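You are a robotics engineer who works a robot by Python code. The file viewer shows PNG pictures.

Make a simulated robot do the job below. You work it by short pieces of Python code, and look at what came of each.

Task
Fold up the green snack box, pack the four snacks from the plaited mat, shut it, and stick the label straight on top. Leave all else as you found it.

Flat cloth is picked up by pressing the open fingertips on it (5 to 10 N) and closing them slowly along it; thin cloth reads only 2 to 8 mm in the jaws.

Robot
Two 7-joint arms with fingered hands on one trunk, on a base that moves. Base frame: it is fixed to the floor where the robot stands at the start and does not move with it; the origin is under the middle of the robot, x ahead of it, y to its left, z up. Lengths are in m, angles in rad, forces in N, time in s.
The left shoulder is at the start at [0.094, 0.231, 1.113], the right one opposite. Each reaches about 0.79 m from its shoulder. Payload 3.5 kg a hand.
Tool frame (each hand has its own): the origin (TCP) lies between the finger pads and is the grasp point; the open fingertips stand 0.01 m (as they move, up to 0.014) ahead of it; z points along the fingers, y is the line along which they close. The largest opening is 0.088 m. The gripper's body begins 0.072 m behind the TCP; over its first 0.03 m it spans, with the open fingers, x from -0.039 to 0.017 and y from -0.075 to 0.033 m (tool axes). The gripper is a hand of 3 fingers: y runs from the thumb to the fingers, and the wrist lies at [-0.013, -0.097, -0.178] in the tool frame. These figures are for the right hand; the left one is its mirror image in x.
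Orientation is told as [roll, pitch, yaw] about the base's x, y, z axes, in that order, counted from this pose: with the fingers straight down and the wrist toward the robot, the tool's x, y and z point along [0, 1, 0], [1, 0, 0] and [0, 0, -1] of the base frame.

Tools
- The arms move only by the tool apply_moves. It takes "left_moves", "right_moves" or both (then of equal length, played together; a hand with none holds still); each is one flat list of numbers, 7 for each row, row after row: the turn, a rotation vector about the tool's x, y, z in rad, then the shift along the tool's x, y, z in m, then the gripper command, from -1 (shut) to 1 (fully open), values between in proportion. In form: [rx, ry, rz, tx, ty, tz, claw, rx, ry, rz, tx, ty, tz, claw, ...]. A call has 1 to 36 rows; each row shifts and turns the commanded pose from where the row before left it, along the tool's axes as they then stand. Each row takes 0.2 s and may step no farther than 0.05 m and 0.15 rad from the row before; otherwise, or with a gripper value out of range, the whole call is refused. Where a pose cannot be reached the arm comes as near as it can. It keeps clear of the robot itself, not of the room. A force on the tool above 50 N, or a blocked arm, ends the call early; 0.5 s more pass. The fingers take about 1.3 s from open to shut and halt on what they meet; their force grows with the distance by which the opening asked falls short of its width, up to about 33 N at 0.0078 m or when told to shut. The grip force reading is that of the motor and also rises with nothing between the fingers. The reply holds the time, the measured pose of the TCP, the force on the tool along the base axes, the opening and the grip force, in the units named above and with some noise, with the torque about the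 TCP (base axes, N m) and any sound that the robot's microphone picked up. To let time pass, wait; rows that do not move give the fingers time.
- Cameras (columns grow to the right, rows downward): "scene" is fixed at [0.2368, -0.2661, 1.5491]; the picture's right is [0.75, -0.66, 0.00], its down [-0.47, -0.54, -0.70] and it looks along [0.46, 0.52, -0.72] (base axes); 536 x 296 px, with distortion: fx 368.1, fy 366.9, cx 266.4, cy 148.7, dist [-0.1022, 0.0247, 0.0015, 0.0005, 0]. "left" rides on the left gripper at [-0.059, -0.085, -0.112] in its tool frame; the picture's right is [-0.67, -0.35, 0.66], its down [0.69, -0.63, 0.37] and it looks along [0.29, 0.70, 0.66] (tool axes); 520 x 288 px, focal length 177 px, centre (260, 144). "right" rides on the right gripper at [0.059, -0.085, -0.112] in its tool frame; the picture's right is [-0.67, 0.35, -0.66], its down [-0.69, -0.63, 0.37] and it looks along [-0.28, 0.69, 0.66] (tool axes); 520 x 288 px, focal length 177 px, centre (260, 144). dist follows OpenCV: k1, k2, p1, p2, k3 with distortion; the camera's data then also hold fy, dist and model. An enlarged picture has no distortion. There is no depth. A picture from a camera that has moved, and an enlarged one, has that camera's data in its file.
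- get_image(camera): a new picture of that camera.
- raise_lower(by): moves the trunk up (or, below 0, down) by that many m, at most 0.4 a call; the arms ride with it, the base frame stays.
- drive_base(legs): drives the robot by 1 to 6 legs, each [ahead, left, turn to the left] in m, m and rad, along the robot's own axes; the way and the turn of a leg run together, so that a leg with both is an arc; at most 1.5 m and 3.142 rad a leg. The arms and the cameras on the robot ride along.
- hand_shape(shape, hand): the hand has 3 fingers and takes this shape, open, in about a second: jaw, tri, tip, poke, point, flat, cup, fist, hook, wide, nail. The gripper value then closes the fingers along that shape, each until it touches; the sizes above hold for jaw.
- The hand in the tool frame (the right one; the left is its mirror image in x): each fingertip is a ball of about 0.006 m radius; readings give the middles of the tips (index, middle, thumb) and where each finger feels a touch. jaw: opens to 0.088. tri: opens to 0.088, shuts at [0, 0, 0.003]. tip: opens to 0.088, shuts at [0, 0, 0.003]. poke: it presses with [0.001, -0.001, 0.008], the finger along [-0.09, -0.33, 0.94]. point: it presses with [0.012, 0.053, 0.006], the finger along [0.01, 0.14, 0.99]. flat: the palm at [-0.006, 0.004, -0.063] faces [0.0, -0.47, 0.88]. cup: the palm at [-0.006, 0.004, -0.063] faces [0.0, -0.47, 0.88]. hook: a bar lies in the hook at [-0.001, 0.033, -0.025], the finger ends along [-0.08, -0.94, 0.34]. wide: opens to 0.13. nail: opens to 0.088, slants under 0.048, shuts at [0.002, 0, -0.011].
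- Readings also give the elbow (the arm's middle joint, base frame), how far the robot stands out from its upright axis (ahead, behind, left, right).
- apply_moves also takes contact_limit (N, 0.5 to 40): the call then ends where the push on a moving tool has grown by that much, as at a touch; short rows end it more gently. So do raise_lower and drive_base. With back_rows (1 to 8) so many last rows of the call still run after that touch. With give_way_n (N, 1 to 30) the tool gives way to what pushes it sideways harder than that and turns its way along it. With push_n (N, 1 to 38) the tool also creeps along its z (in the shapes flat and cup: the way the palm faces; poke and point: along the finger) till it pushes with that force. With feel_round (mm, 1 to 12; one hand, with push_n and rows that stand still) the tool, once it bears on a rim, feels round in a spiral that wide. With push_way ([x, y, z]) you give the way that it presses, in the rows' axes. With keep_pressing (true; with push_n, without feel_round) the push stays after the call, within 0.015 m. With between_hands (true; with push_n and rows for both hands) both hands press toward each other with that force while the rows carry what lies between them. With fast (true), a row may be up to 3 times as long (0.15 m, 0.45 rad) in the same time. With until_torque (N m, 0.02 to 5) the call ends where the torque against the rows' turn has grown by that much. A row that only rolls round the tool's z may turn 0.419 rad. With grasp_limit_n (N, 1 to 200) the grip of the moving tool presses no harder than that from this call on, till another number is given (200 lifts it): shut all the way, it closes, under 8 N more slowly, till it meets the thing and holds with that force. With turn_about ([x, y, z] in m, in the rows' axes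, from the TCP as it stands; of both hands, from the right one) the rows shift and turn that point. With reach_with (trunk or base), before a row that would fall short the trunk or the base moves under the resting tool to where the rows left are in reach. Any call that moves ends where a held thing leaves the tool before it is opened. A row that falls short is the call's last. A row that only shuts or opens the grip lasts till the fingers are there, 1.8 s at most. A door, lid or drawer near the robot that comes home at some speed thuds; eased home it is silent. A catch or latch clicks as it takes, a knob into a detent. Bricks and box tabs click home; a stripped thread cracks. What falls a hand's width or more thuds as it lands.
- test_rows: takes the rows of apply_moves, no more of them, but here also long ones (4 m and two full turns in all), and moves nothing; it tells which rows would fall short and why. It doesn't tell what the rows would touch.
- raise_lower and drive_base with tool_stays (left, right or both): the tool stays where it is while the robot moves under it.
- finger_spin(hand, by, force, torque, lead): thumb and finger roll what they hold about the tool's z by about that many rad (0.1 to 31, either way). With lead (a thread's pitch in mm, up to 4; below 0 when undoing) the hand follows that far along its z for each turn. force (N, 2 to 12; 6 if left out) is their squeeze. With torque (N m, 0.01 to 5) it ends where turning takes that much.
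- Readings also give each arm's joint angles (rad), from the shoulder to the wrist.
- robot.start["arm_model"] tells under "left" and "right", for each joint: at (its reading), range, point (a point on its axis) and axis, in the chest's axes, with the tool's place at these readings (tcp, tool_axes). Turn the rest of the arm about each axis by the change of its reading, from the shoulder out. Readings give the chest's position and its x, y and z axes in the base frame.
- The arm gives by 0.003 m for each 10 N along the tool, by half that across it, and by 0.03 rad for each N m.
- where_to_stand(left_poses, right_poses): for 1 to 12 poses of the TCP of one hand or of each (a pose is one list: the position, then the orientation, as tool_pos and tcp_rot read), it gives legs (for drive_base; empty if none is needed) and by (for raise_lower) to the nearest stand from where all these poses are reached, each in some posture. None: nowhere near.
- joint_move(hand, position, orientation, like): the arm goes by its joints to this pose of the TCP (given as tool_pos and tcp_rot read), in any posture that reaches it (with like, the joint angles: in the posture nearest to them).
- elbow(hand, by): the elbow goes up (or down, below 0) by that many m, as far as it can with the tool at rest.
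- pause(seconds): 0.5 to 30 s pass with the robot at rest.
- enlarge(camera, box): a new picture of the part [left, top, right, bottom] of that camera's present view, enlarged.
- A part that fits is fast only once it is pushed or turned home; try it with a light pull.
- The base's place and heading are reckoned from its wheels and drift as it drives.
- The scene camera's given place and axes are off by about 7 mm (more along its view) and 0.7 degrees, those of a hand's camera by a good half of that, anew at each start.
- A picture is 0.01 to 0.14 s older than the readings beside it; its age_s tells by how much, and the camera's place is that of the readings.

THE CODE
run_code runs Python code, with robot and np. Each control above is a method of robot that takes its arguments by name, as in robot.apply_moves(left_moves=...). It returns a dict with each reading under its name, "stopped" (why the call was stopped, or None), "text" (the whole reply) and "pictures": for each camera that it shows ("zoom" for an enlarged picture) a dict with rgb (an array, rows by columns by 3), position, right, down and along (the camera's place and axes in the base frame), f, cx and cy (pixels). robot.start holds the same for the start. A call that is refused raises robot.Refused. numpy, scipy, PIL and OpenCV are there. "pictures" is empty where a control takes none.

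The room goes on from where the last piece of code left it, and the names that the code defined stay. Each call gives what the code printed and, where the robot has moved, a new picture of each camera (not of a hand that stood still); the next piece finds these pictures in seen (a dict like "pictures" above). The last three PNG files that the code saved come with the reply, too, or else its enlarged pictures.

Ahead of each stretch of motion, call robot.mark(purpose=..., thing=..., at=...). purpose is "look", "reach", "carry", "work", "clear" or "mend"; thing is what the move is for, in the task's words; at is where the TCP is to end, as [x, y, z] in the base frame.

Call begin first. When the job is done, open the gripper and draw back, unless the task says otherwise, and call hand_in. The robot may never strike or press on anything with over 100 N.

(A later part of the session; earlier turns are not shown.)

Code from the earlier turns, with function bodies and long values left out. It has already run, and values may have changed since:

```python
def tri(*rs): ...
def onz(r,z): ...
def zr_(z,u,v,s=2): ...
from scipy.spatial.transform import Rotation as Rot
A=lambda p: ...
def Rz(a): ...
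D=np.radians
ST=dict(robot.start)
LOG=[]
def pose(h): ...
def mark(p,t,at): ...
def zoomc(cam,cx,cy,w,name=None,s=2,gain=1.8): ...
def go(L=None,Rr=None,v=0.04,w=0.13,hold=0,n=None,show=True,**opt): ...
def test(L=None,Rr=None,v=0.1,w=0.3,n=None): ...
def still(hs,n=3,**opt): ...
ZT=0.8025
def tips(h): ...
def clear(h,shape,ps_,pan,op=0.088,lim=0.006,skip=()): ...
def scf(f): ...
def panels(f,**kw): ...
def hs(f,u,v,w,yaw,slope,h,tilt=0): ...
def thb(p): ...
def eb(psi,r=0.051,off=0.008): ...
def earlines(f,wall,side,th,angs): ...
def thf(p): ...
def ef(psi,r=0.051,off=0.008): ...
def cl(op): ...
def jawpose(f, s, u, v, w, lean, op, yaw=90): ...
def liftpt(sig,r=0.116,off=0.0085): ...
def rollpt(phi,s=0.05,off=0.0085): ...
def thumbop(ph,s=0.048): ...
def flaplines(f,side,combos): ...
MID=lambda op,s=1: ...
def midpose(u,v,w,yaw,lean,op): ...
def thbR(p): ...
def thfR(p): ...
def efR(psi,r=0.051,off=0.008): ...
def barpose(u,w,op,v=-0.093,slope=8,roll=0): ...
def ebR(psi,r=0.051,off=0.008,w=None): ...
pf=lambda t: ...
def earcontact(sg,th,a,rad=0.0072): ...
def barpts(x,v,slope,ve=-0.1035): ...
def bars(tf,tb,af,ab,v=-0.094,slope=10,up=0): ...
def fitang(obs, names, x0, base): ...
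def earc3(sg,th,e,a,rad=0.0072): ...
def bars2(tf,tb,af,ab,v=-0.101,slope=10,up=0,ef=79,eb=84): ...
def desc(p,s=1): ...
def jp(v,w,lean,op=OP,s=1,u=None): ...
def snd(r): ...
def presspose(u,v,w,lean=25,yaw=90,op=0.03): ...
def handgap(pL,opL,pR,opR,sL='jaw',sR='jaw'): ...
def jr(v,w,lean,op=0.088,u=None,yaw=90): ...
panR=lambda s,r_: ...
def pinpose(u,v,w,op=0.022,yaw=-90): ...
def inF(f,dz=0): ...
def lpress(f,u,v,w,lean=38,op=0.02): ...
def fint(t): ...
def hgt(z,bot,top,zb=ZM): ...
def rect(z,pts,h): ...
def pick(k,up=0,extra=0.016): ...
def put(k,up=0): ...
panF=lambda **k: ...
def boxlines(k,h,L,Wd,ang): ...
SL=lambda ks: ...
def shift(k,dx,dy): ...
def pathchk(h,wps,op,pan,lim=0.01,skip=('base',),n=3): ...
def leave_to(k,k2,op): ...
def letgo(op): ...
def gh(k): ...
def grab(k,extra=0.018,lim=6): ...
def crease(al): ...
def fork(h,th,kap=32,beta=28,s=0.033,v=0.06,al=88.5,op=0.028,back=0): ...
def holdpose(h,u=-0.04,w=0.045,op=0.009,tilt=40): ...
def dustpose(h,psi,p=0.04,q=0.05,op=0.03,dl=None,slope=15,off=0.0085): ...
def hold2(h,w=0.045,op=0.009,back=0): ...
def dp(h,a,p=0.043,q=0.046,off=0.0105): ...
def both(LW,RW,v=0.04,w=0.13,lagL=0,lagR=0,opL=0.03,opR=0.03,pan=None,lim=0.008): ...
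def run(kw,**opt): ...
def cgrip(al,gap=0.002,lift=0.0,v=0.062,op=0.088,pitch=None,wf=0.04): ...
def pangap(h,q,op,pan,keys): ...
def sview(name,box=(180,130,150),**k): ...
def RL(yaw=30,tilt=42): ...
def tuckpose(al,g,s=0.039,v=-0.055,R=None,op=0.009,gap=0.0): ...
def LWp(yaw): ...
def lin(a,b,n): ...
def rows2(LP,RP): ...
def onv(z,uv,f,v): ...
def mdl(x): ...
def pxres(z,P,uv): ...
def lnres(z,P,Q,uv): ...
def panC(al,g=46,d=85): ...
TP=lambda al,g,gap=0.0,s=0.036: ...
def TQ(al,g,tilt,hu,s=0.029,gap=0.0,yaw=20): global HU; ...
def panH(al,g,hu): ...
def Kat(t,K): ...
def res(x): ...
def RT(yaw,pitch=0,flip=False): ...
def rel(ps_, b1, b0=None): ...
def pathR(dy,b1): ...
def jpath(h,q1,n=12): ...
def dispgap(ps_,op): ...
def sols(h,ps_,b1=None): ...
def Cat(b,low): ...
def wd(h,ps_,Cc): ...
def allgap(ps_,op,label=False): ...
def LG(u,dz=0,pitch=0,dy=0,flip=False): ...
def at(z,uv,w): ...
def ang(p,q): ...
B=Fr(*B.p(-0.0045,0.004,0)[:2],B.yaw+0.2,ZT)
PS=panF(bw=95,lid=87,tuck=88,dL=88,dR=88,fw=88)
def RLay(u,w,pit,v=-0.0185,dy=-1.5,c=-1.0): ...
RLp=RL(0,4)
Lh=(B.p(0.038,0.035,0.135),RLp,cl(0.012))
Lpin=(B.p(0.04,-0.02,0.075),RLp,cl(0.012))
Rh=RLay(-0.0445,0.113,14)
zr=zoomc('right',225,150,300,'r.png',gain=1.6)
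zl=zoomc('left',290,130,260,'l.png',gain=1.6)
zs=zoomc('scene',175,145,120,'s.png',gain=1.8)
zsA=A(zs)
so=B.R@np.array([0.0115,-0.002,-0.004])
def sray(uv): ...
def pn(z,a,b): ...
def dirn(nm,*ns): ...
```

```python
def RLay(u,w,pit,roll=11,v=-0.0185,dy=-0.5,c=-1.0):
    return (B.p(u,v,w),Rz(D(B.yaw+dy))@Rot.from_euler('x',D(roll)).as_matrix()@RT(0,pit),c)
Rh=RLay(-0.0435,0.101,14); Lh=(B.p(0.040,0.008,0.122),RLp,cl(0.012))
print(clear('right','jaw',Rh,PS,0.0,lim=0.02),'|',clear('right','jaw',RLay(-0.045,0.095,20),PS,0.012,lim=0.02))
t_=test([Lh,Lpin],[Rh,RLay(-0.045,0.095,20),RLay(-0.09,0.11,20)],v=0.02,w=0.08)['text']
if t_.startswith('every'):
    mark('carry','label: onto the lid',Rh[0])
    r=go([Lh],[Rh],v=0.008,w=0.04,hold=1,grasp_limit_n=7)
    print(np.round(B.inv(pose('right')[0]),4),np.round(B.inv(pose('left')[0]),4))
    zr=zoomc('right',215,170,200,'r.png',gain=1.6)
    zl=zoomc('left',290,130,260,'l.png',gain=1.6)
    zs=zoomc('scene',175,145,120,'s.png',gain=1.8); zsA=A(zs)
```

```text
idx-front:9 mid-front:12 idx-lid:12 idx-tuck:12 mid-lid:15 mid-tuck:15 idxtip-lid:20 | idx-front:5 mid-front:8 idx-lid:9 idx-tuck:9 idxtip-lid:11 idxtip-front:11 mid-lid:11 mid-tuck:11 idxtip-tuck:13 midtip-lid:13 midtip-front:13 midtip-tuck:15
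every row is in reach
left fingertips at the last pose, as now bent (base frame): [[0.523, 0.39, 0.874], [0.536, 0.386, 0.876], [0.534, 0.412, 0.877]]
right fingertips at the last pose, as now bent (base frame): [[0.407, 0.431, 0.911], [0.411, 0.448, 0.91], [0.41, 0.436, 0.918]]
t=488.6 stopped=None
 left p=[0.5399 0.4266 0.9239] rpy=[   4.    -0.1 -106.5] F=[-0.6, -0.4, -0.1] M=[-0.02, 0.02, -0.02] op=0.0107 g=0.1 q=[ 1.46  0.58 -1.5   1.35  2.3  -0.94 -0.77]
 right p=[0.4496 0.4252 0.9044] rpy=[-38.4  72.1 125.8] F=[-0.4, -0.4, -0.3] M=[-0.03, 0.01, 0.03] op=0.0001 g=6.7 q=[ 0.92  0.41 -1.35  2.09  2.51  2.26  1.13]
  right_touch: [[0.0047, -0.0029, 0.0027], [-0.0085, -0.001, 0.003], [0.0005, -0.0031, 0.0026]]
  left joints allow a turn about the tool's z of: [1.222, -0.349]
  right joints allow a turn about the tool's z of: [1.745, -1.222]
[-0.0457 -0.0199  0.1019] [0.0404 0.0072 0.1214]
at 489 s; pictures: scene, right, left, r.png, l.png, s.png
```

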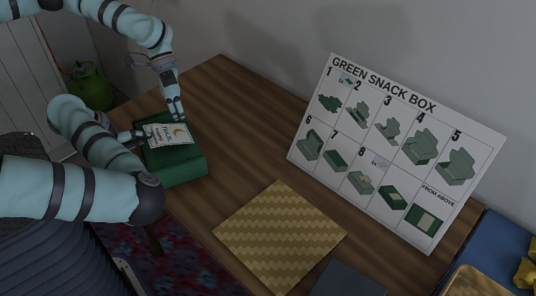

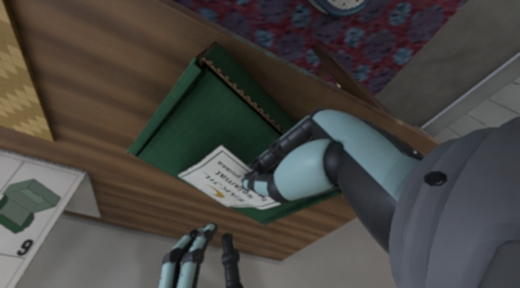

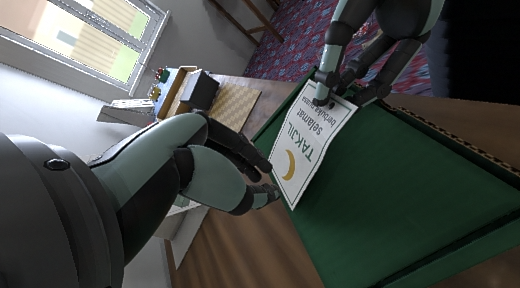

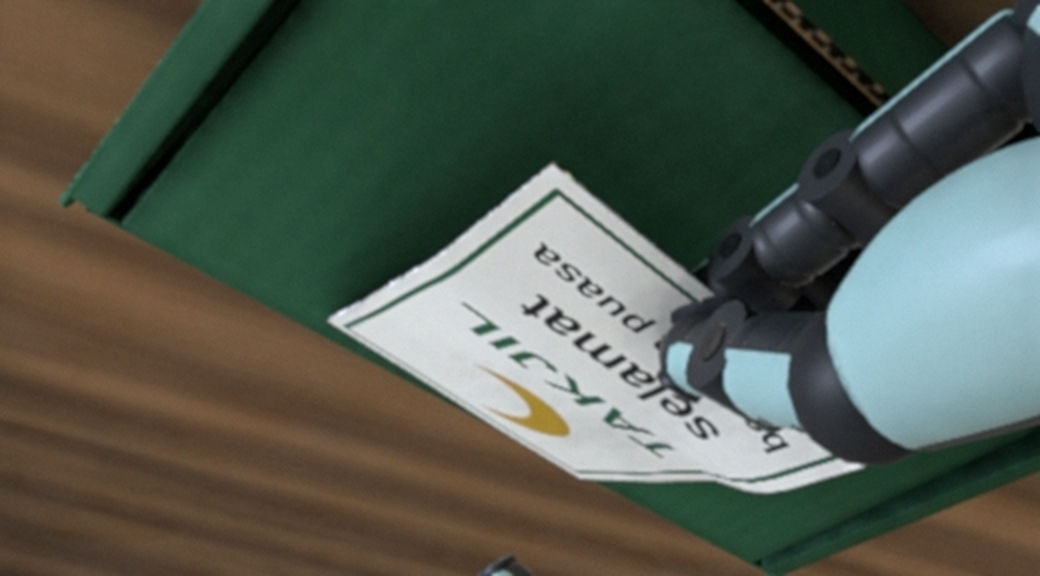

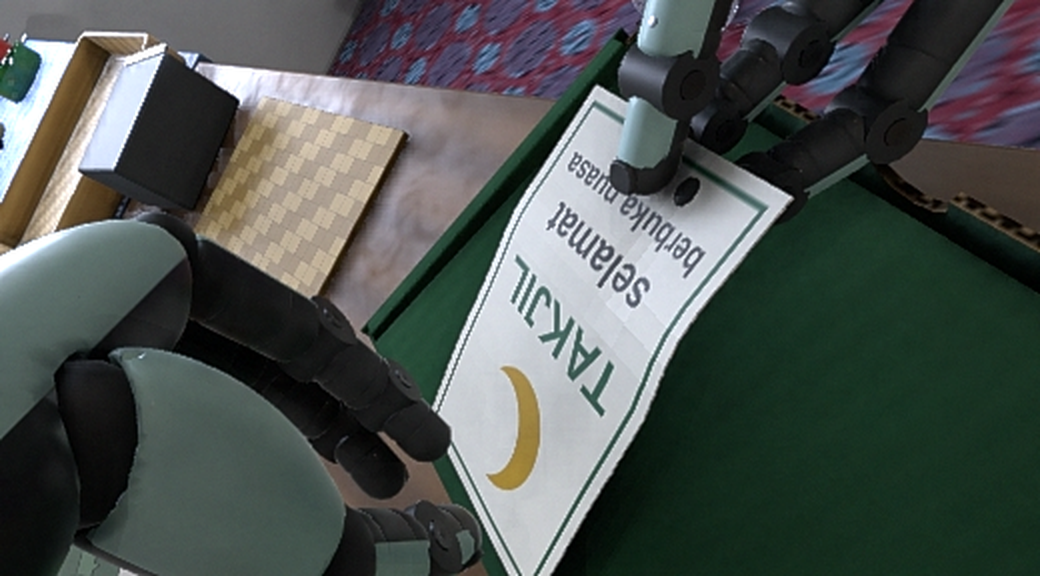

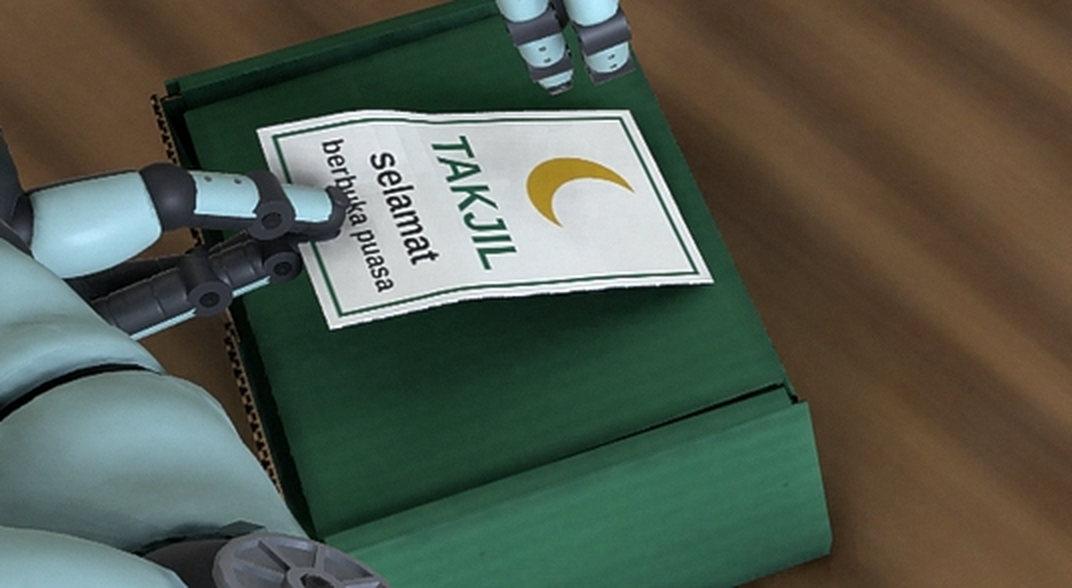

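```python
dirn('far edge',pn(zl,(434,408),(516,574)),pn(zsA,(714,283),(630,110)),pn(zr,(328,320),(581,478)))
dirn('near edge',pn(zl,(596,86),(793,197)),pn(zsA,(330,329),(257,130)))
dirn('lid back',pn(zl,(366,332),(494,574)),pn(zsA,(640,68),(782,385)),pn(zr,(120,225),(760,567)))
dirn('right chord',pn(zsA,(330,329),(714,283)),pn(zr,(553,163),(328,320)),pn(zl,(596,86),(434,408)))
dirn('left chord',pn(zsA,(257,130),(630,110)),pn(zl,(793,197),(536,574)))
for nm,rs in (('far R',[zr_(zr,328,320),zr_(zl,434,408),sray((714,283))]),('far L',[zr_(zr,581,478),sray((630,110))]),('near R',[zr_(zr,553,163),zr_(zl,596,86),sray((330,329))]),('near L',[zr_(zl,793,197),sray((257,130))]),
              ('lid back R',[zr_(zr,120,225),zr_(zl,376,346),sray((782,385))]),('lid front L',[zr_(zsA,184,112),(ZT*np.array([0,0,1.])+B.p(0,0,0.056)*[1,1,0]+[0,0,0.056],B.R[:,0])])):
    X,e=tri(*rs); print(nm,np.round(B.inv(X),4),np.round(e,4))
print('lid front (scene)',[np.round(B.inv(onz(sray(uv),ZT+0.060)),4) for uv in((184,112),(320,538))],'back',[np.round(B.inv(onz(sray(uv),ZT+0.065)),4) for uv in((640,68),(782,385))])
```

```text
far edge yaw 1.1 slope 5.0 cond [1.65 0.54 0.01]
near edge yaw 1.0 slope 10.9 cond [1.4  0.16]
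lid back yaw -0.7 slope -1.0 cond [1.64 0.56 0.01]
right chord yaw 3.5 slope -17.4 cond [1.39 1.03 0.  ]
left chord yaw 2.5 slope -19.2 cond [1.04 0.96]
far R [ 0.0563 -0.0519  0.0654] [0.0016 0.0013 0.0004]
far L [0.0542 0.0249 0.0717] [0.0019 0.0019]
near R [-0.0505 -0.0584  0.0991] [0.0009 0.0037 0.0034]
near L [-0.0515  0.0168  0.1144] [0.0035 0.0035]
lid back R [ 0.0644 -0.0975  0.0629] [0.0009 0.0028 0.002 ]
lid front L [-0.0616  0.0199  0.0803] [0.0314 0.0314]
lid front (scene) [array([-0.0741,  0.1012,  0.06  ]), array([-0.0745, -0.0965,  0.06  ])] back [array([0.0645, 0.0537, 0.065 ]), array([ 0.062 , -0.1002,  0.065 ])]
at 489 s; pictures: none, as the robot has not moved
```

```python
Rh=RLay(-0.0465,0.1005,14,roll=3.5,dy=-2.0,v=-0.0195)
mark('carry','label: onto the lid',Rh[0])
r=go(None,[Rh],v=0.008,w=0.04,hold=1)
print(np.round(B.inv(pose('right')[0]),4))
zr=zoomc('right',215,170,200,'r.png',gain=1.6)
zl=zoomc('left',300,140,280,'l.png',gain=1.6)
zs=zoomc('scene',175,145,120,'s.png',gain=1.8); zsA=A(zs)
```

```text
t=489.9 stopped=None
 left p=[0.54   0.4267 0.9239] rpy=[   4.    -0.1 -106.5] F=[0.4, 0.2, -0.2] M=[-0.02, -0.01, 0.0] op=0.0107 g=0.0 q=[ 1.46  0.58 -1.5   1.35  2.3  -0.94 -0.77]
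 right p=[0.4519 0.4269 0.9029] rpy=[-13.5  75.6 148.6] F=[0.3, 1.1, 0.2] M=[-0.01, 0.0, 0.0] op=0.0001 g=7.0 q=[ 1.02  0.36 -1.41  2.01  2.53  2.41  1.06]
  right_touch: [[0.0045, -0.0021, 0.0023], [-0.0087, -0.001, 0.0026], [0.0016, -0.0023, 0.0023]]
  right joints allow a turn about the tool's z of: [1.745, -1.047]
[-0.044  -0.0176  0.1004]
at 490 s; pictures: scene, right, r.png, l.png, s.png
```

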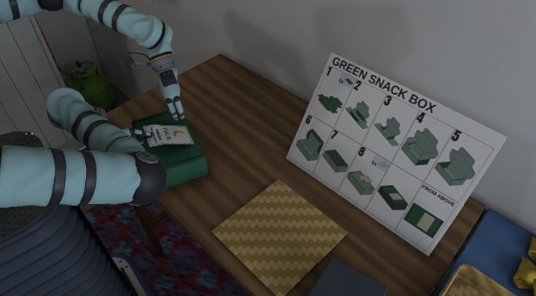

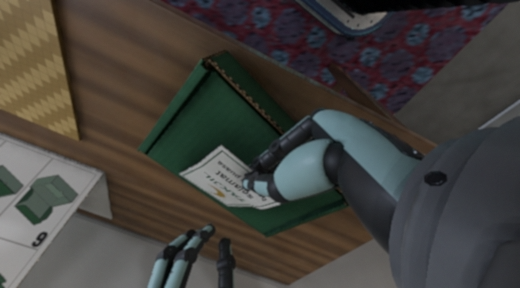

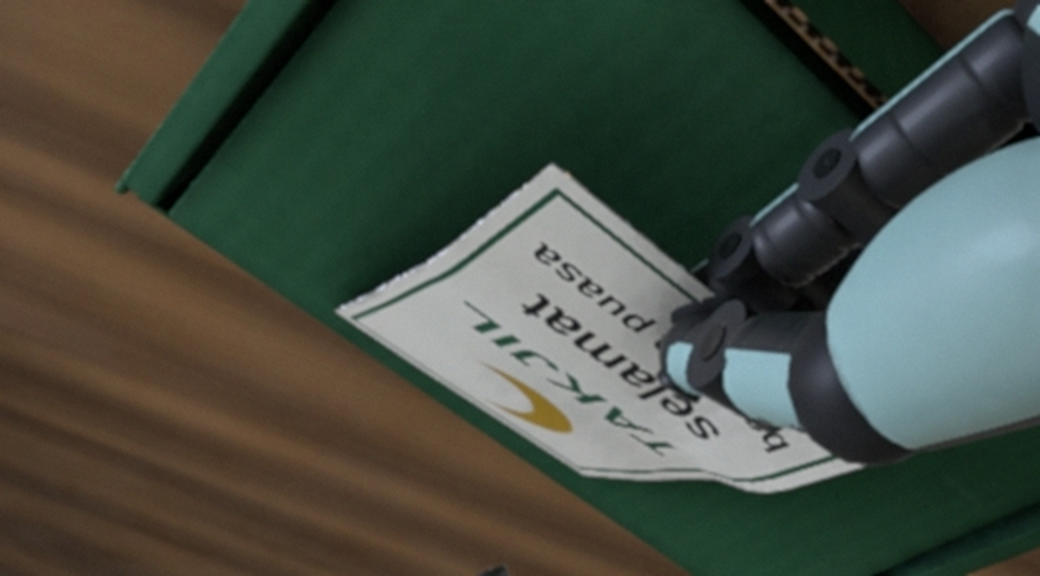

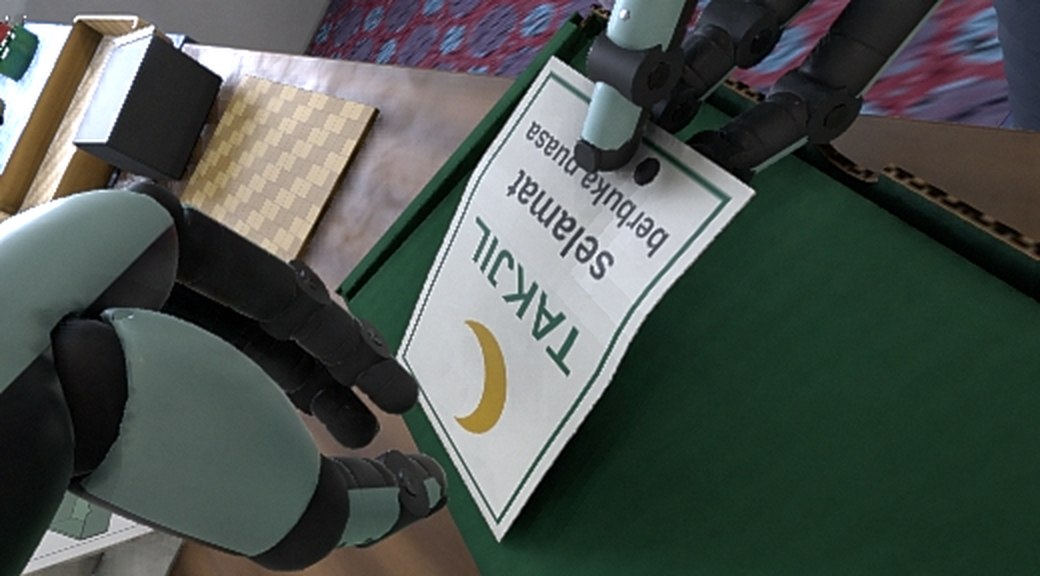

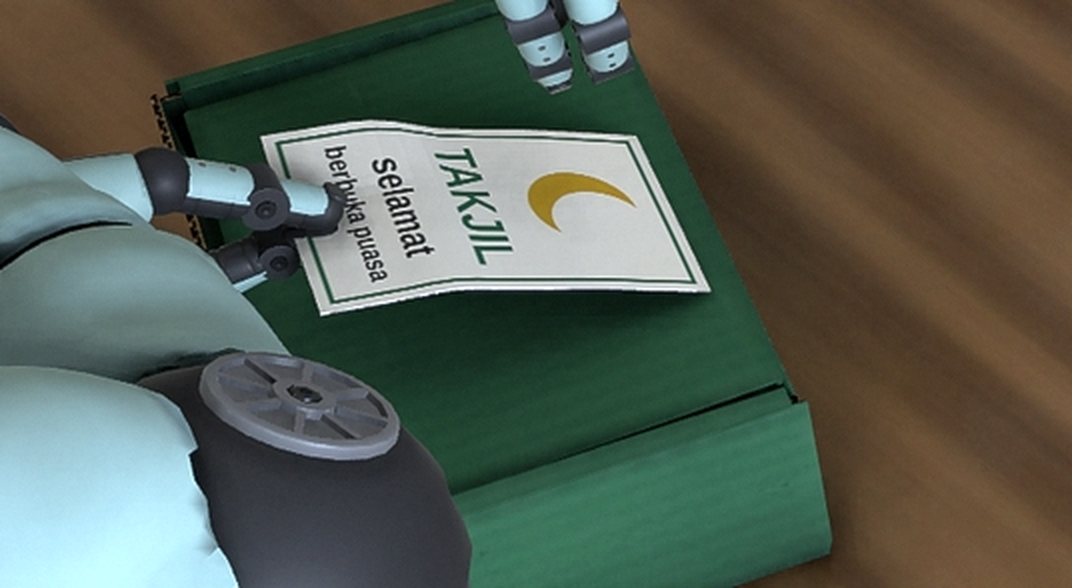

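```python
dirn('far edge',pn(zl,(396,357),(499,541)),pn(zsA,(711,292),(637,135)),pn(zr,(335,310),(580,476)))
dirn('lid back',pn(zl,(339,292),(480,574)),pn(zsA,(640,68),(782,385)),pn(zr,(168,217),(690,572)))
dirn('right chord',pn(zsA,(322,315),(711,292)),pn(zr,(553,163),(335,310)),pn(zl,(552,57),(396,357)))
dirn('left chord',pn(zsA,(260,137),(637,135)),pn(zl,(755,189),(499,541)))
for nm,rs in (('far R',[zr_(zr,335,310),zr_(zl,396,357),sray((711,292))]),('far L',[zr_(zr,580,476),zr_(zl,499,541),sray((637,135))]),('near R',[zr_(zr,553,163),zr_(zl,552,57),sray((322,315))]),('near L',[zr_(zl,755,189),sray((260,137))])):
    X,e=tri(*rs); print(nm,np.round(B.inv(X),4),np.round(e,4))
print('left cam',[np.round(at(zl,uv,0.0655),4) for uv in((396,357),(499,541),(339,292),(480,574))])
print('scene',[np.round(B.inv(onz(sray(uv),ZT+0.0655)),4) for uv in((711,292),(637,135),(782,385),(640,68))])
print('right cam',[np.round(at(zr,uv,0.0655),4) for uv in((335,310),(580,476),(168,217),(690,572))])
```

```text
far edge yaw 0.1 slope -0.5 cond [1.65 0.53 0.  ]
lid back yaw -1.0 slope -0.8 cond [1.64 0.54 0.  ]
right chord yaw -0.2 slope -19.0 cond [1.38 1.05 0.  ]
left chord yaw 0.3 slope -21.2 cond [1.05 0.94]
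far R [ 0.0558 -0.057   0.0671] [0.0011 0.0018 0.0015]
far L [0.0554 0.0185 0.0673] [0.0023 0.0017 0.0021]
near R [-0.0508 -0.0569  0.1041] [0.0013 0.0033 0.0038]
near L [-0.0512  0.0196  0.1092] [0.0036 0.0036]
left cam [array([ 0.0585, -0.0581,  0.0655]), array([0.0579, 0.0185, 0.0655]), array([ 0.0674, -0.107 ,  0.0655]), array([0.0684, 0.0221, 0.0655])]
scene [array([ 0.0546, -0.0549,  0.0655]), array([0.0544, 0.0225, 0.0655]), array([ 0.0619, -0.1007,  0.0655]), array([0.0644, 0.0531, 0.0655])]
right cam [array([ 0.0572, -0.0578,  0.0655]), array([0.0563, 0.0168, 0.0655]), array([ 0.0636, -0.0983,  0.0655]), array([0.0634, 0.0629, 0.0655])]
at 490 s; pictures: none, as the robot has not moved
```

```python
RLp=RL(0,2); oW=cl(0.026); vL=-0.0198
L1=(B.p(0.0385,vL+0.012,0.092),RLp,oW); L2=(B.p(0.038,vL+0.0095,0.0785),RLp,oW)
Rh=RLay(-0.0462,0.097,19,roll=3,dy=-2.1,v=-0.0188)
print(clear('right','jaw',Rh,PS,0.012,lim=0.015))
mark('work','label: press its far end on',L2[0])
r=go([L1,L2],[Rh],v=0.009,w=0.05,hold=1)
print(np.round(B.inv(tips('left')),4))
r=still(['left'],8,push_n=6,push_way=list(map(float,pose('left')[1].T@[0,0,-1.])),keep_pressing=True)
print(np.round(B.inv(tips('left')),4))
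zr=zoomc('right',215,170,200,'r.png',gain=1.6)
zl=zoomc('left',300,140,280,'l.png',gain=1.6)
zs=zoomc('scene',175,145,120,'s.png',gain=1.8); zsA=A(zs)
```

```text
idx-front:7 mid-front:8 idx-lid:11 idx-tuck:11 mid-lid:11 mid-tuck:11 idxtip-front:12 idxtip-lid:13 midtip-front:13 midtip-lid:13 idxtip-tuck:15
t=491.5 stopped=None
 left p=[0.5309 0.4116 0.8833] rpy=[   1.9    0.  -106.9] F=[0.0, -0.7, 0.0] M=[0.01, 0.02, 0.01] op=0.0251 g=0.1 q=[ 1.4   0.47 -1.51  1.24  2.28 -0.94 -0.81]
 right p=[0.4493 0.4264 0.8987] rpy=[ -9.3  70.8 152.6] F=[-0.4, -0.3, 1.1] M=[0.0, 0.0, 0.02] op=0.0001 g=7.2 q=[ 0.95  0.35 -1.32  2.01  2.56  2.41  0.98]
  right_touch: [[0.0058, -0.0012, 0.0037], [-0.0087, -0.0014, 0.003], [0.0004, -0.0014, 0.002]]
  left joints allow a turn about the tool's z of: [0.873, -0.349]
  right joints allow a turn about the tool's z of: [1.92, -1.047]
[[ 0.0309 -0.0289  0.0768]
 [ 0.0455 -0.0297  0.0776]
 [ 0.0356  0.01    0.0787]]
t=493.6 stopped=None
 left p=[0.5292 0.4108 0.8779] rpy=[   2.1    0.2 -106.7] F=[-1.2, 0.7, 6.4] M=[0.18, -0.05, 0.0] op=0.0251 g=0.1 q=[ 1.39  0.46 -1.51  1.23  2.28 -0.94 -0.82]
 right p=[0.4494 0.4259 0.8985] rpy=[ -9.3  70.8 152.6] F=[1.0, -0.4, -0.3] M=[0.03, 0.01, -0.03] op=0.0001 g=7.4 q=[ 0.95  0.36 -1.32  2.01  2.56  2.4   0.98]
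  left_mean force: [-0.35, 0.16, 4.67]
  left_still pressing with: 6
  left_touch: [None, None, [-0.0027, -0.0218, 0.0099]]
  right_mean force: [0.39, 0.39, -0.3]
  right_touch: [[0.0054, -0.0013, 0.0024], [-0.009, -0.0012, 0.0032], [-0.0001, -0.0021, 0.0019]]
  left joints allow a turn about the tool's z of: [0.873, -0.349]
[[ 0.0299 -0.0297  0.0719]
 [ 0.0441 -0.031   0.0722]
 [ 0.0347  0.0082  0.0728]]
at 494 s; pictures: scene, right, left, r.png, l.png, s.png
```

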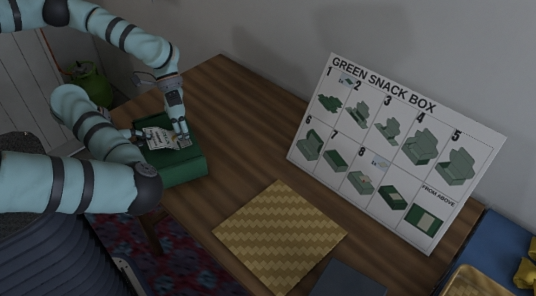

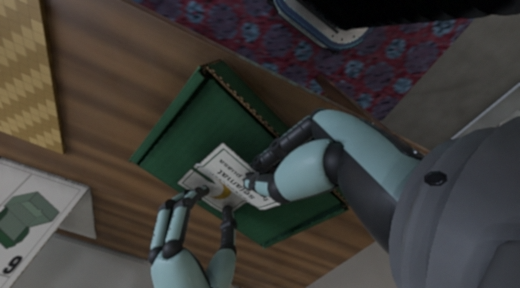

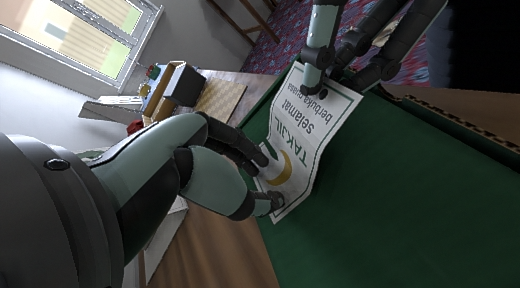

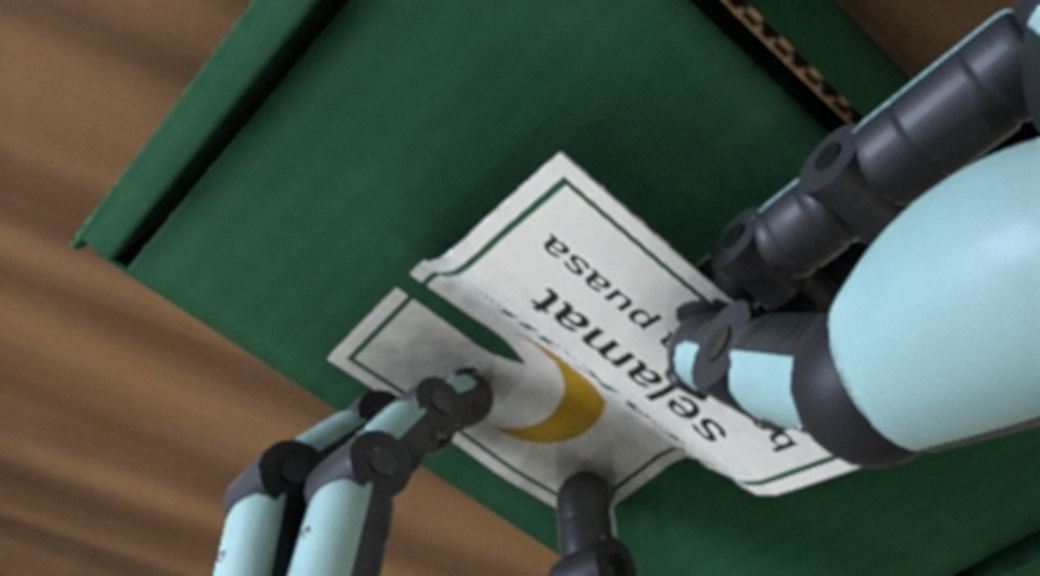

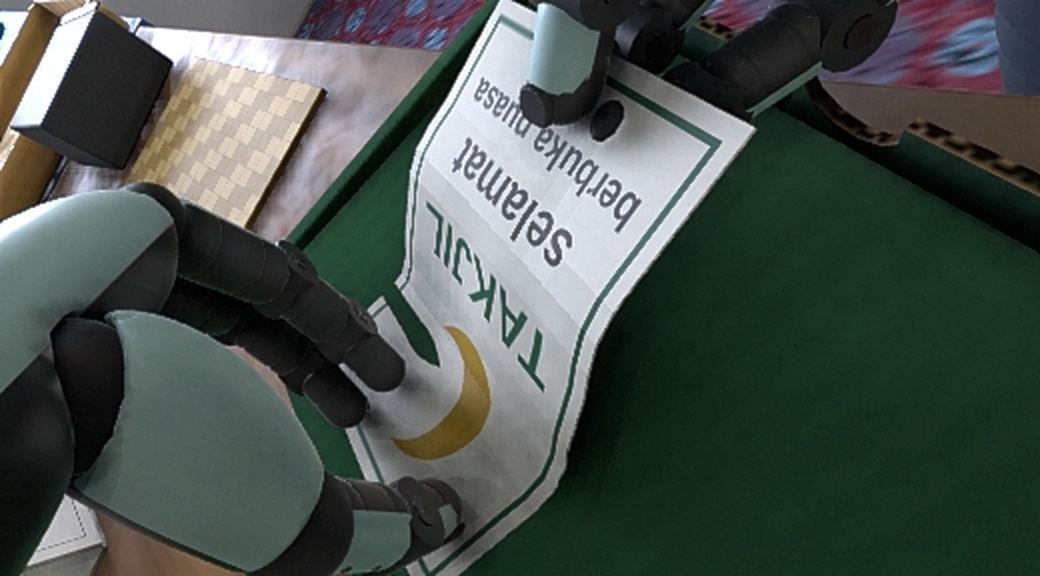

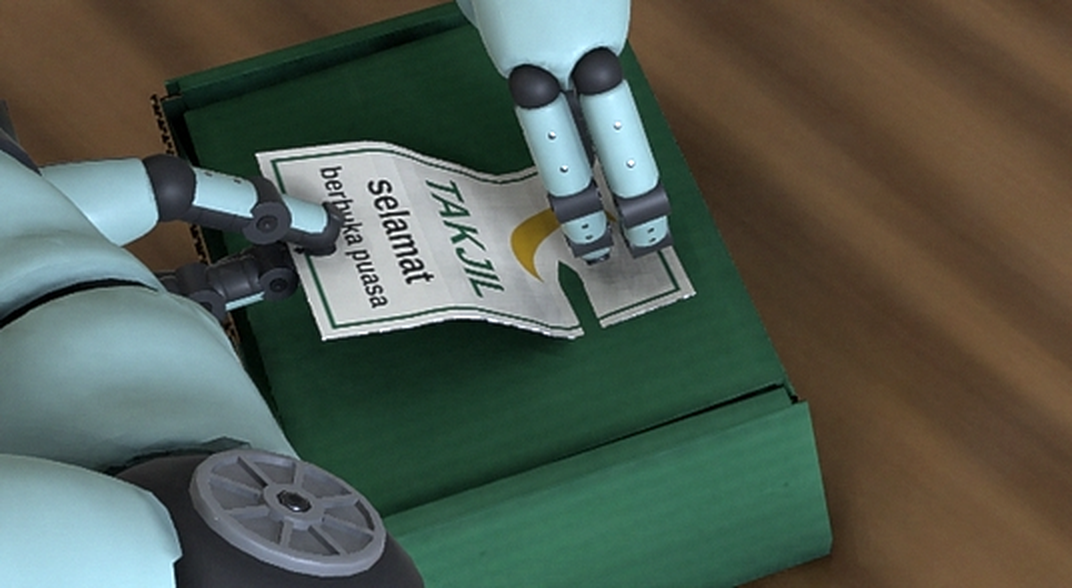

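```python
p=[at(zr,uv,0.0655) for uv in((327,359),(555,506),(126,269),(558,553),(395,288))]; print(np.round(p,4),ang(p[0],p[1])-90,ang(p[2],p[3])-90,ang(p[4],p[0]))
p=[B.inv(onz(sray(uv),ZT+0.0655)) for uv in((695,296),(672,243),(602,327),(582,337))]; print(np.round(p,4),ang(p[0],p[1])-90,ang(p[2],p[0]),ang(p[3],p[0]))
for nm,rs in (('near R',[zr_(zr,559,151),sray((324,340))]),('near L',[zr_(zl,756,127),sray((257,153))])):
    X,e=tri(*rs); print(nm,np.round(B.inv(X),4),np.round(e,4))
zl=zoomc('left',290,185,130,'l.png',gain=1.6)
```

```text
[[ 0.0507 -0.0547  0.0655]
 [ 0.0489  0.0099  0.0655]
 [ 0.0621 -0.0982  0.0655]
 [ 0.0627  0.0219  0.0655]
 [ 0.0212 -0.0558  0.0655]] 1.5206037916603208 -0.2541493379292774 2.1843797252244888
[[ 0.0497 -0.0545  0.0655]
 [ 0.0501 -0.0295  0.0655]
 [ 0.0206 -0.0552  0.0655]
 [ 0.014  -0.0567  0.0655]] -0.9087825799677773 1.405096705946384 3.54201881059842
near R [-0.0555 -0.0609  0.1006] [0.001 0.001]
near L [-0.0537  0.0177  0.1048] [0.0034 0.0034]
at 494 s; pictures: l.png
```

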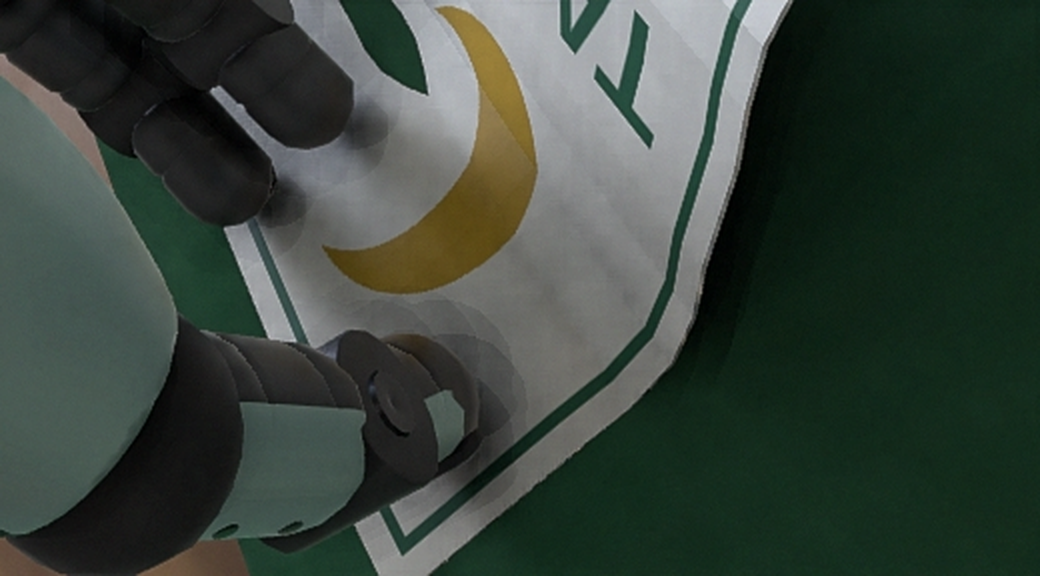

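```python
pr=pose('right'); zt=pr[1][:,2]; c14=cl(0.013)
Rs=(B.p(-0.0905,-0.036,0.043),RT(B.yaw,19),cl(0.006))
RP=[(pr[0],pr[1],c14)]*2+[(pr[0]-zt*0.008+[0,0,0.0005],pr[1],c14),(pr[0]-zt*0.019+[0,0,0.000],pr[1],c14),(B.p(-0.082,-0.021,0.102),pr[1],c14),(B.p(-0.097,-0.026,0.09),Rs[1],cl(0.01)),(B.p(-0.101,-0.031,0.068),Rs[1],cl(0.006)),(B.p(-0.098,-0.035,0.05),Rs[1],cl(0.006)),Rs]
for q in RP: print(np.round(B.inv(q[0]),3),clear('right','jaw',q,PS,(q[2]+1)*.044,lim=0.015))
print(handgap((B.p(-0.056,-0.03,0.07),RLp),0.026,Rs,0.006),handgap((B.p(-0.056,-0.01,0.07),RLp),0.026,Rs,0.006))
kw=rows2(None,RP)
```

```text
[-0.046 -0.019  0.096] idx-front:6 mid-front:7 idx-lid:10 idx-tuck:10 mid-lid:10 mid-tuck:10 idxtip-front:11 idxtip-lid:11 midtip-front:12 midtip-lid:12 idxtip-tuck:13 midtip-tuck:14
[-0.046 -0.019  0.096] idx-front:6 mid-front:7 idx-lid:10 idx-tuck:10 mid-lid:10 mid-tuck:10 idxtip-front:11 idxtip-lid:11 midtip-front:12 midtip-lid:12 idxtip-tuck:13 midtip-tuck:14
[-0.054 -0.019  0.099] idx-front:11 mid-front:11 idxtip-front:12 midtip-front:13 idx-lid:14 idx-tuck:14 idxtip-lid:15 mid-lid:15 mid-tuck:15 idxtip-tuck:15
[-0.064 -0.019  0.102] 
[-0.082 -0.021  0.102] 
[-0.097 -0.026  0.09 ] 
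[-0.101 -0.031  0.068] 
[-0.098 -0.035  0.05 ] thumbtip-front:12 thumbtip-tuck:13 thumbtip-lid:13
[-0.091 -0.036  0.043] thumbtip-front:4 thumbtip-tuck:5 thumbtip-lid:7 idxtip-front:11 midtip-front:11 midtip-tuck:12 idxtip-tuck:12
idxtip-thumbtip 18 idxtip-thumbtip 16
every row is in reach
at 494 s; pictures: scene
```

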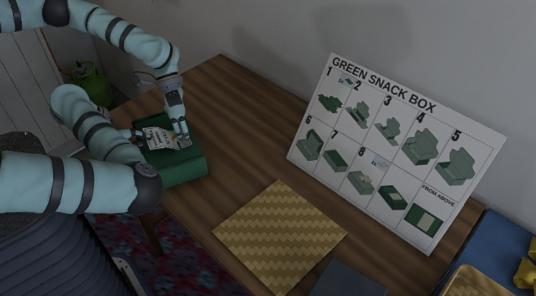

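```python
mark('clear','label',RP[4][0])
r=run(rows2(None,RP[:5]))
zr=zoomc('right',215,160,240,'r.png',gain=1.6)
zl=zoomc('left',300,140,280,'l.png',gain=1.6)
zs=zoomc('scene',175,145,120,'s.png',gain=1.8); zsA=A(zs)
```

```text
every row is in reach
t=496.1 stopped=None
 left p=[0.5294 0.4109 0.8759] rpy=[   1.9    0.1 -106.7] F=[-0.1, 0.5, 7.2] M=[0.04, 0.06, 0.01] op=0.0251 g=0.0 q=[ 1.38  0.46 -1.5   1.22  2.28 -0.94 -0.82]
 right p=[0.4139 0.4347 0.9065] rpy=[ -9.3  70.9 152.6] F=[-0.1, 0.7, -0.5] M=[-0.01, 0.01, 0.0] op=0.0122 g=0.0 q=[ 1.01  0.32 -1.41  2.09  2.49  2.56  1.  ]
  left_still pressing with: 6
  left_touch: [[-0.0078, 0.0171, 0.0091], None, [-0.0043, -0.0179, 0.0091]]
  right_touch: [[0.005, 0.0053, 0.0036], None, None]
  right joints allow a turn about the tool's z of: [1.92, -0.873]
at 496 s; pictures: scene, right, r.png, l.png, s.png
```

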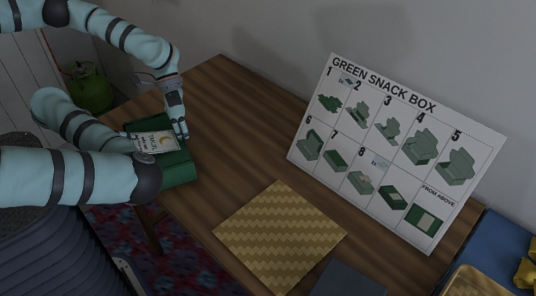

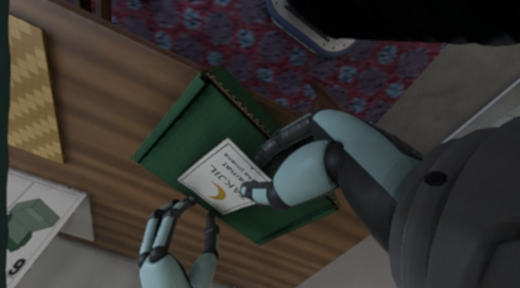

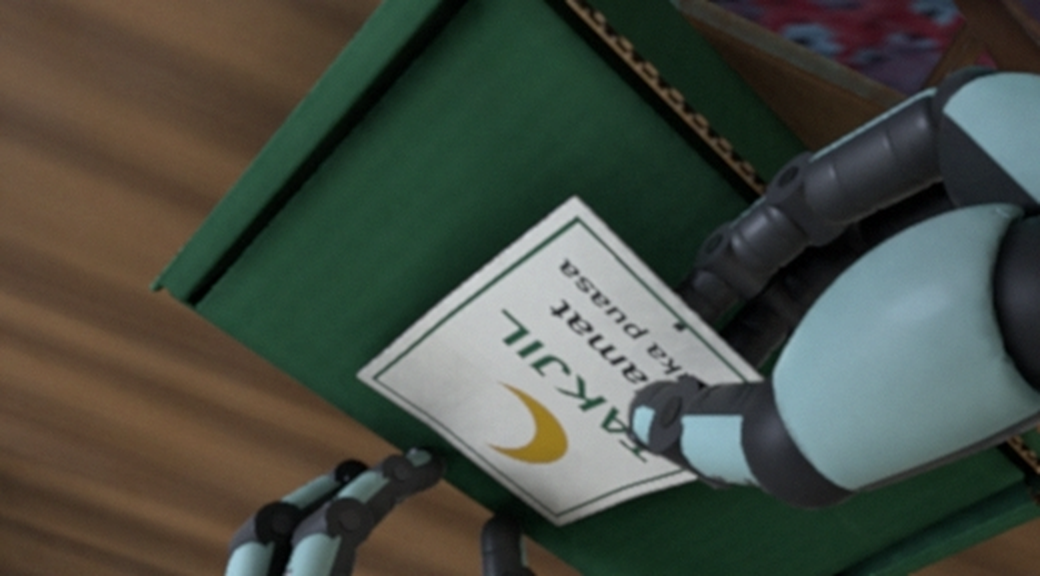

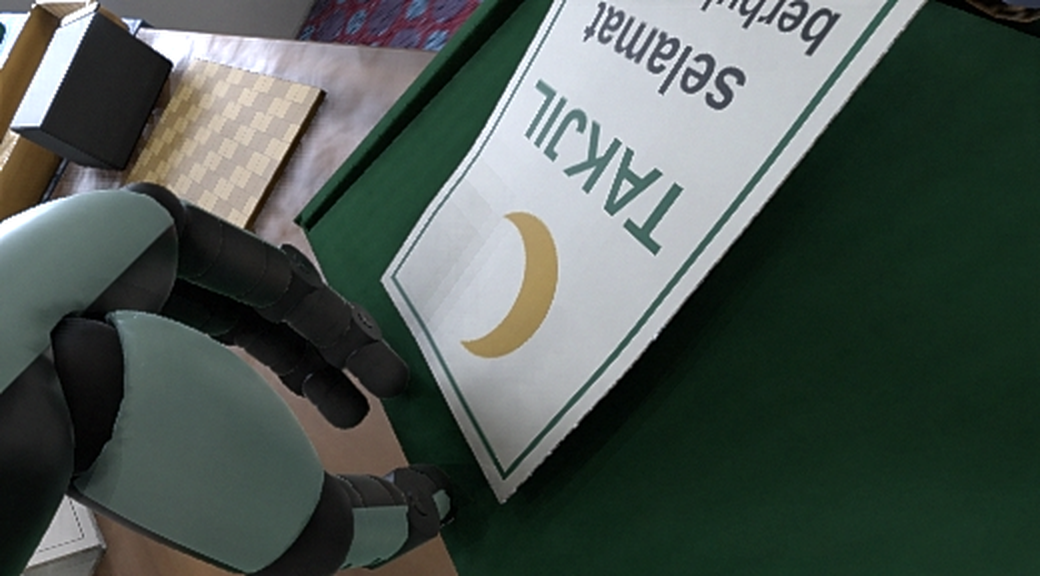

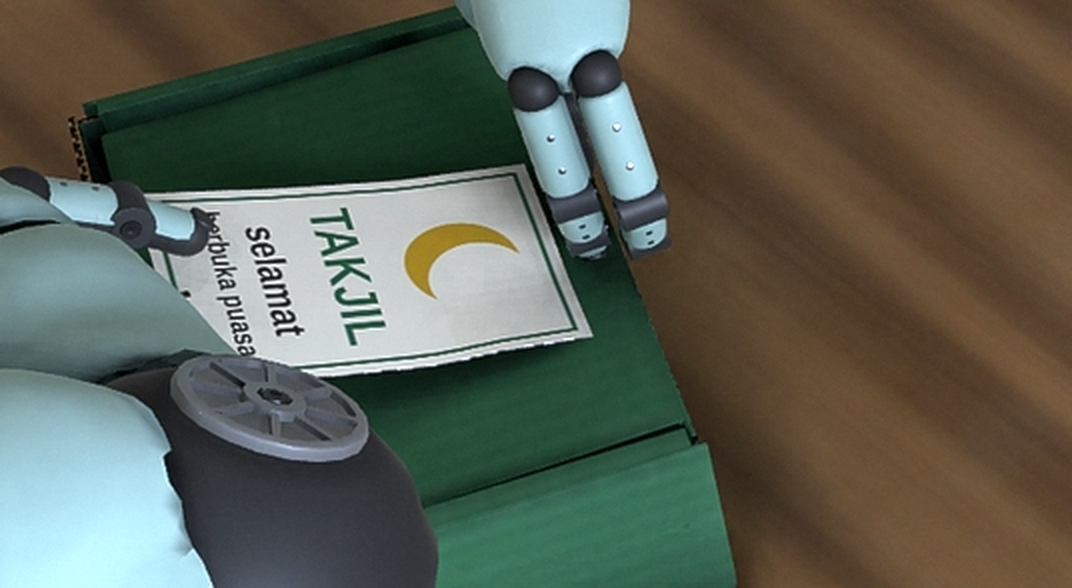

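```python
zr2=zoomc('right',255,165,87,'r.png',gain=2.0)
zl=zoomc('left',330,100,330,'l.png',gain=1.8)
zs=zoomc('scene',160,150,170,'s.png',gain=1.8); zsA=A(zs)
print(ST['right_fingertips'],ST['right_touch'],np.round(B.inv(tips('right')),4),np.round(B.inv(tips('left')),4))
p=[at(zr,uv,0.0655) for uv in((357,375),(558,526),(193,307),(584,574))]; print(np.round(p,4),ang(p[0],p[1])-90,ang(p[2],p[3])-90)
for r in LOG[-3:]: print(r['text'][:1200]); print()
```

```text
[[0.0048, 0.0107, 0.003], [-0.0091, 0.0128, 0.0027], [0.0, -0.0131, 0.0025]] [[0.005, 0.0053, 0.0036], None, None] [[-0.0834 -0.0252  0.0927]
 [-0.0839 -0.0112  0.0915]
 [-0.0761 -0.0218  0.1156]] [[ 0.0297 -0.0269  0.0702]
 [ 0.0443 -0.0308  0.0702]
 [ 0.0344  0.0047  0.0716]]
[[ 0.0164 -0.0601  0.0655]
 [ 0.0219  0.0163  0.0655]
 [ 0.03   -0.103   0.0655]
 [ 0.0339  0.0371  0.0655]] -4.085287037484946 -1.585246623718433
time: 491.5
left_tool_pos: [0.5309, 0.4116, 0.8833]
left_tcp_rot: [0.033, 0.0, -1.865]
left_contact_force: [0.0, -0.7, 0.0]
left_moment: [0.01, 0.02, 0.01]
left_opening: 0.0251
left_gripper_force: 0.1
left_shape: jaw
left_fingertips: [[-0.0052, 0.0191, 0.0038], [0.0094, 0.0199, 0.0035], [-0.0007, -0.0198, 0.0021]]
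left_joint angles: [1.395, 0.468, -1.506, 1.237, 2.285, -0.939, -0.81]
left_elbow: [0.4181, 0.7357, 1.1553]
right_tool_pos: [0.4493, 0.4264, 0.8987]
right_tcp_rot: [-0.162, 1.236, 2.664]
right_contact_force: [-0.4, -0.3, 1.1]
right_moment: [0.0, 0.0, 0.02]
right_opening: 0.0001
right_gripper_force: 7.2
right_shape: jaw
right_fingertips: [[0.0057, 0.002, 0.0044], [-0.0095, 0.003, 0.0025], [0.0013, -0.006, 0.0014]]
right_touch: [[0.0058, -0.0012, 0.0037], [-0.0087, -0.0014, 0.003], [0.0004, -0.0014, 0.002]]
right_joint angles: [0.953, 0.354, -1.318, 2.011, 2.56, 2.407, 0.977]
right_elbow: [0.3273, 0.1877, 1.0296]
left joints allow a turn about the tool's z of: [0.873, -0.349]
right joints allow a turn about the tool's z of: [1.92, -1.047]
trunk travel left (down, up): [-0.285, 0.17]
robot x, y, heading: [0.0557, 0.4812, -0.057]
stands out: [0.567, 0.252, 0.344, 0.332]
chest

time: 493.6
left_tool_pos: [0.5292, 0.4108, 0.8779]
left_tcp_rot: [0.036, 0.004, -1.863]
left_contact_force: [-1.2, 0.7, 6.4]
left_mean force: [-0.35, 0.16, 4.67]
left_still pressing with: 6
left_moment: [0.18, -0.05, 0.0]
left_opening: 0.0251
left_gripper_force: 0.1
left_shape: jaw
left_fingertips: [[-0.0048, 0.0187, 0.0033], [0.0094, 0.0199, 0.0035], [-0.0001, -0.0192, 0.0027]]
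left_touch: [-, -, [-0.0027, -0.0218, 0.0099]]
left_joint angles: [1.388, 0.461, -1.506, 1.227, 2.279, -0.939, -0.815]
left_elbow: [0.4182, 0.7292, 1.1543]
right_tool_pos: [0.4494, 0.4259, 0.8985]
right_tcp_rot: [-0.162, 1.236, 2.664]
right_contact_force: [1.0, -0.4, -0.3]
right_mean force: [0.39, 0.39, -0.3]
right_moment: [0.03, 0.01, -0.03]
right_opening: 0.0001
right_gripper_force: 7.4
right_shape: jaw
right_fingertips: [[0.0057, 0.002, 0.0044], [-0.0095, 0.003, 0.0025], [-0.0004, -0.0064, 0.0022]]
right_touch: [[0.0054, -0.0013, 0.0024], [-0.009, -0.0012, 0.0032], [-0.0001, -0.0021, 0.0019]]
right_joint angles: [0.949, 0.356, -1.316, 2.009, 2.562, 2.402, 0.976]
right_elbow: [0.3253, 0.1852, 1.0262]
left joints allow a turn about the tool's z of: [0.873, -0.349]
trunk travel left (down, up): [-0.285, 0.

time: 496.1
left_tool_pos: [0.5294, 0.4109, 0.8759]
left_tcp_rot: [0.033, 0.001, -1.863]
left_contact_force: [-0.1, 0.5, 7.2]
left_still pressing with: 6
left_moment: [0.04, 0.06, 0.01]
left_opening: 0.0251
left_gripper_force: 0.0
left_shape: jaw
left_fingertips: [[-0.0052, 0.016, 0.003], [0.0094, 0.0199, 0.0035], [-0.0006, -0.0156, 0.0018]]
left_touch: [[-0.0078, 0.0171, 0.0091], -, [-0.0043, -0.0179, 0.0091]]
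left_joint angles: [1.382, 0.459, -1.503, 1.223, 2.281, -0.941, -0.82]
left_elbow: [0.4172, 0.7296, 1.1518]
right_tool_pos: [0.4139, 0.4347, 0.9065]
right_tcp_rot: [-0.163, 1.237, 2.664]
right_contact_force: [-0.1, 0.7, -0.5]
right_moment: [-0.01, 0.01, 0.0]
right_opening: 0.0122
right_gripper_force: 0.0
right_shape: jaw
right_fingertips: [[0.0048, 0.0107, 0.003], [-0.0091, 0.0128, 0.0027], [0.0, -0.0131, 0.0025]]
right_touch: [[0.005, 0.0053, 0.0036], -, -]
right_joint angles: [1.007, 0.323, -1.408, 2.086, 2.494, 2.56, 1.004]
right_elbow: [0.335, 0.2011, 1.0378]
right joints allow a turn about the tool's z of: [1.92, -0.873]
trunk travel left (down, up): [-0.285, 0.17]
robot x, y, heading: [0.0557, 0.4812, -0.057]
stands out: [0.566, 0.252, 0.342, 0.326]
chest position: [0.
at 496 s; pictures: r.png, l.png, s.png
```

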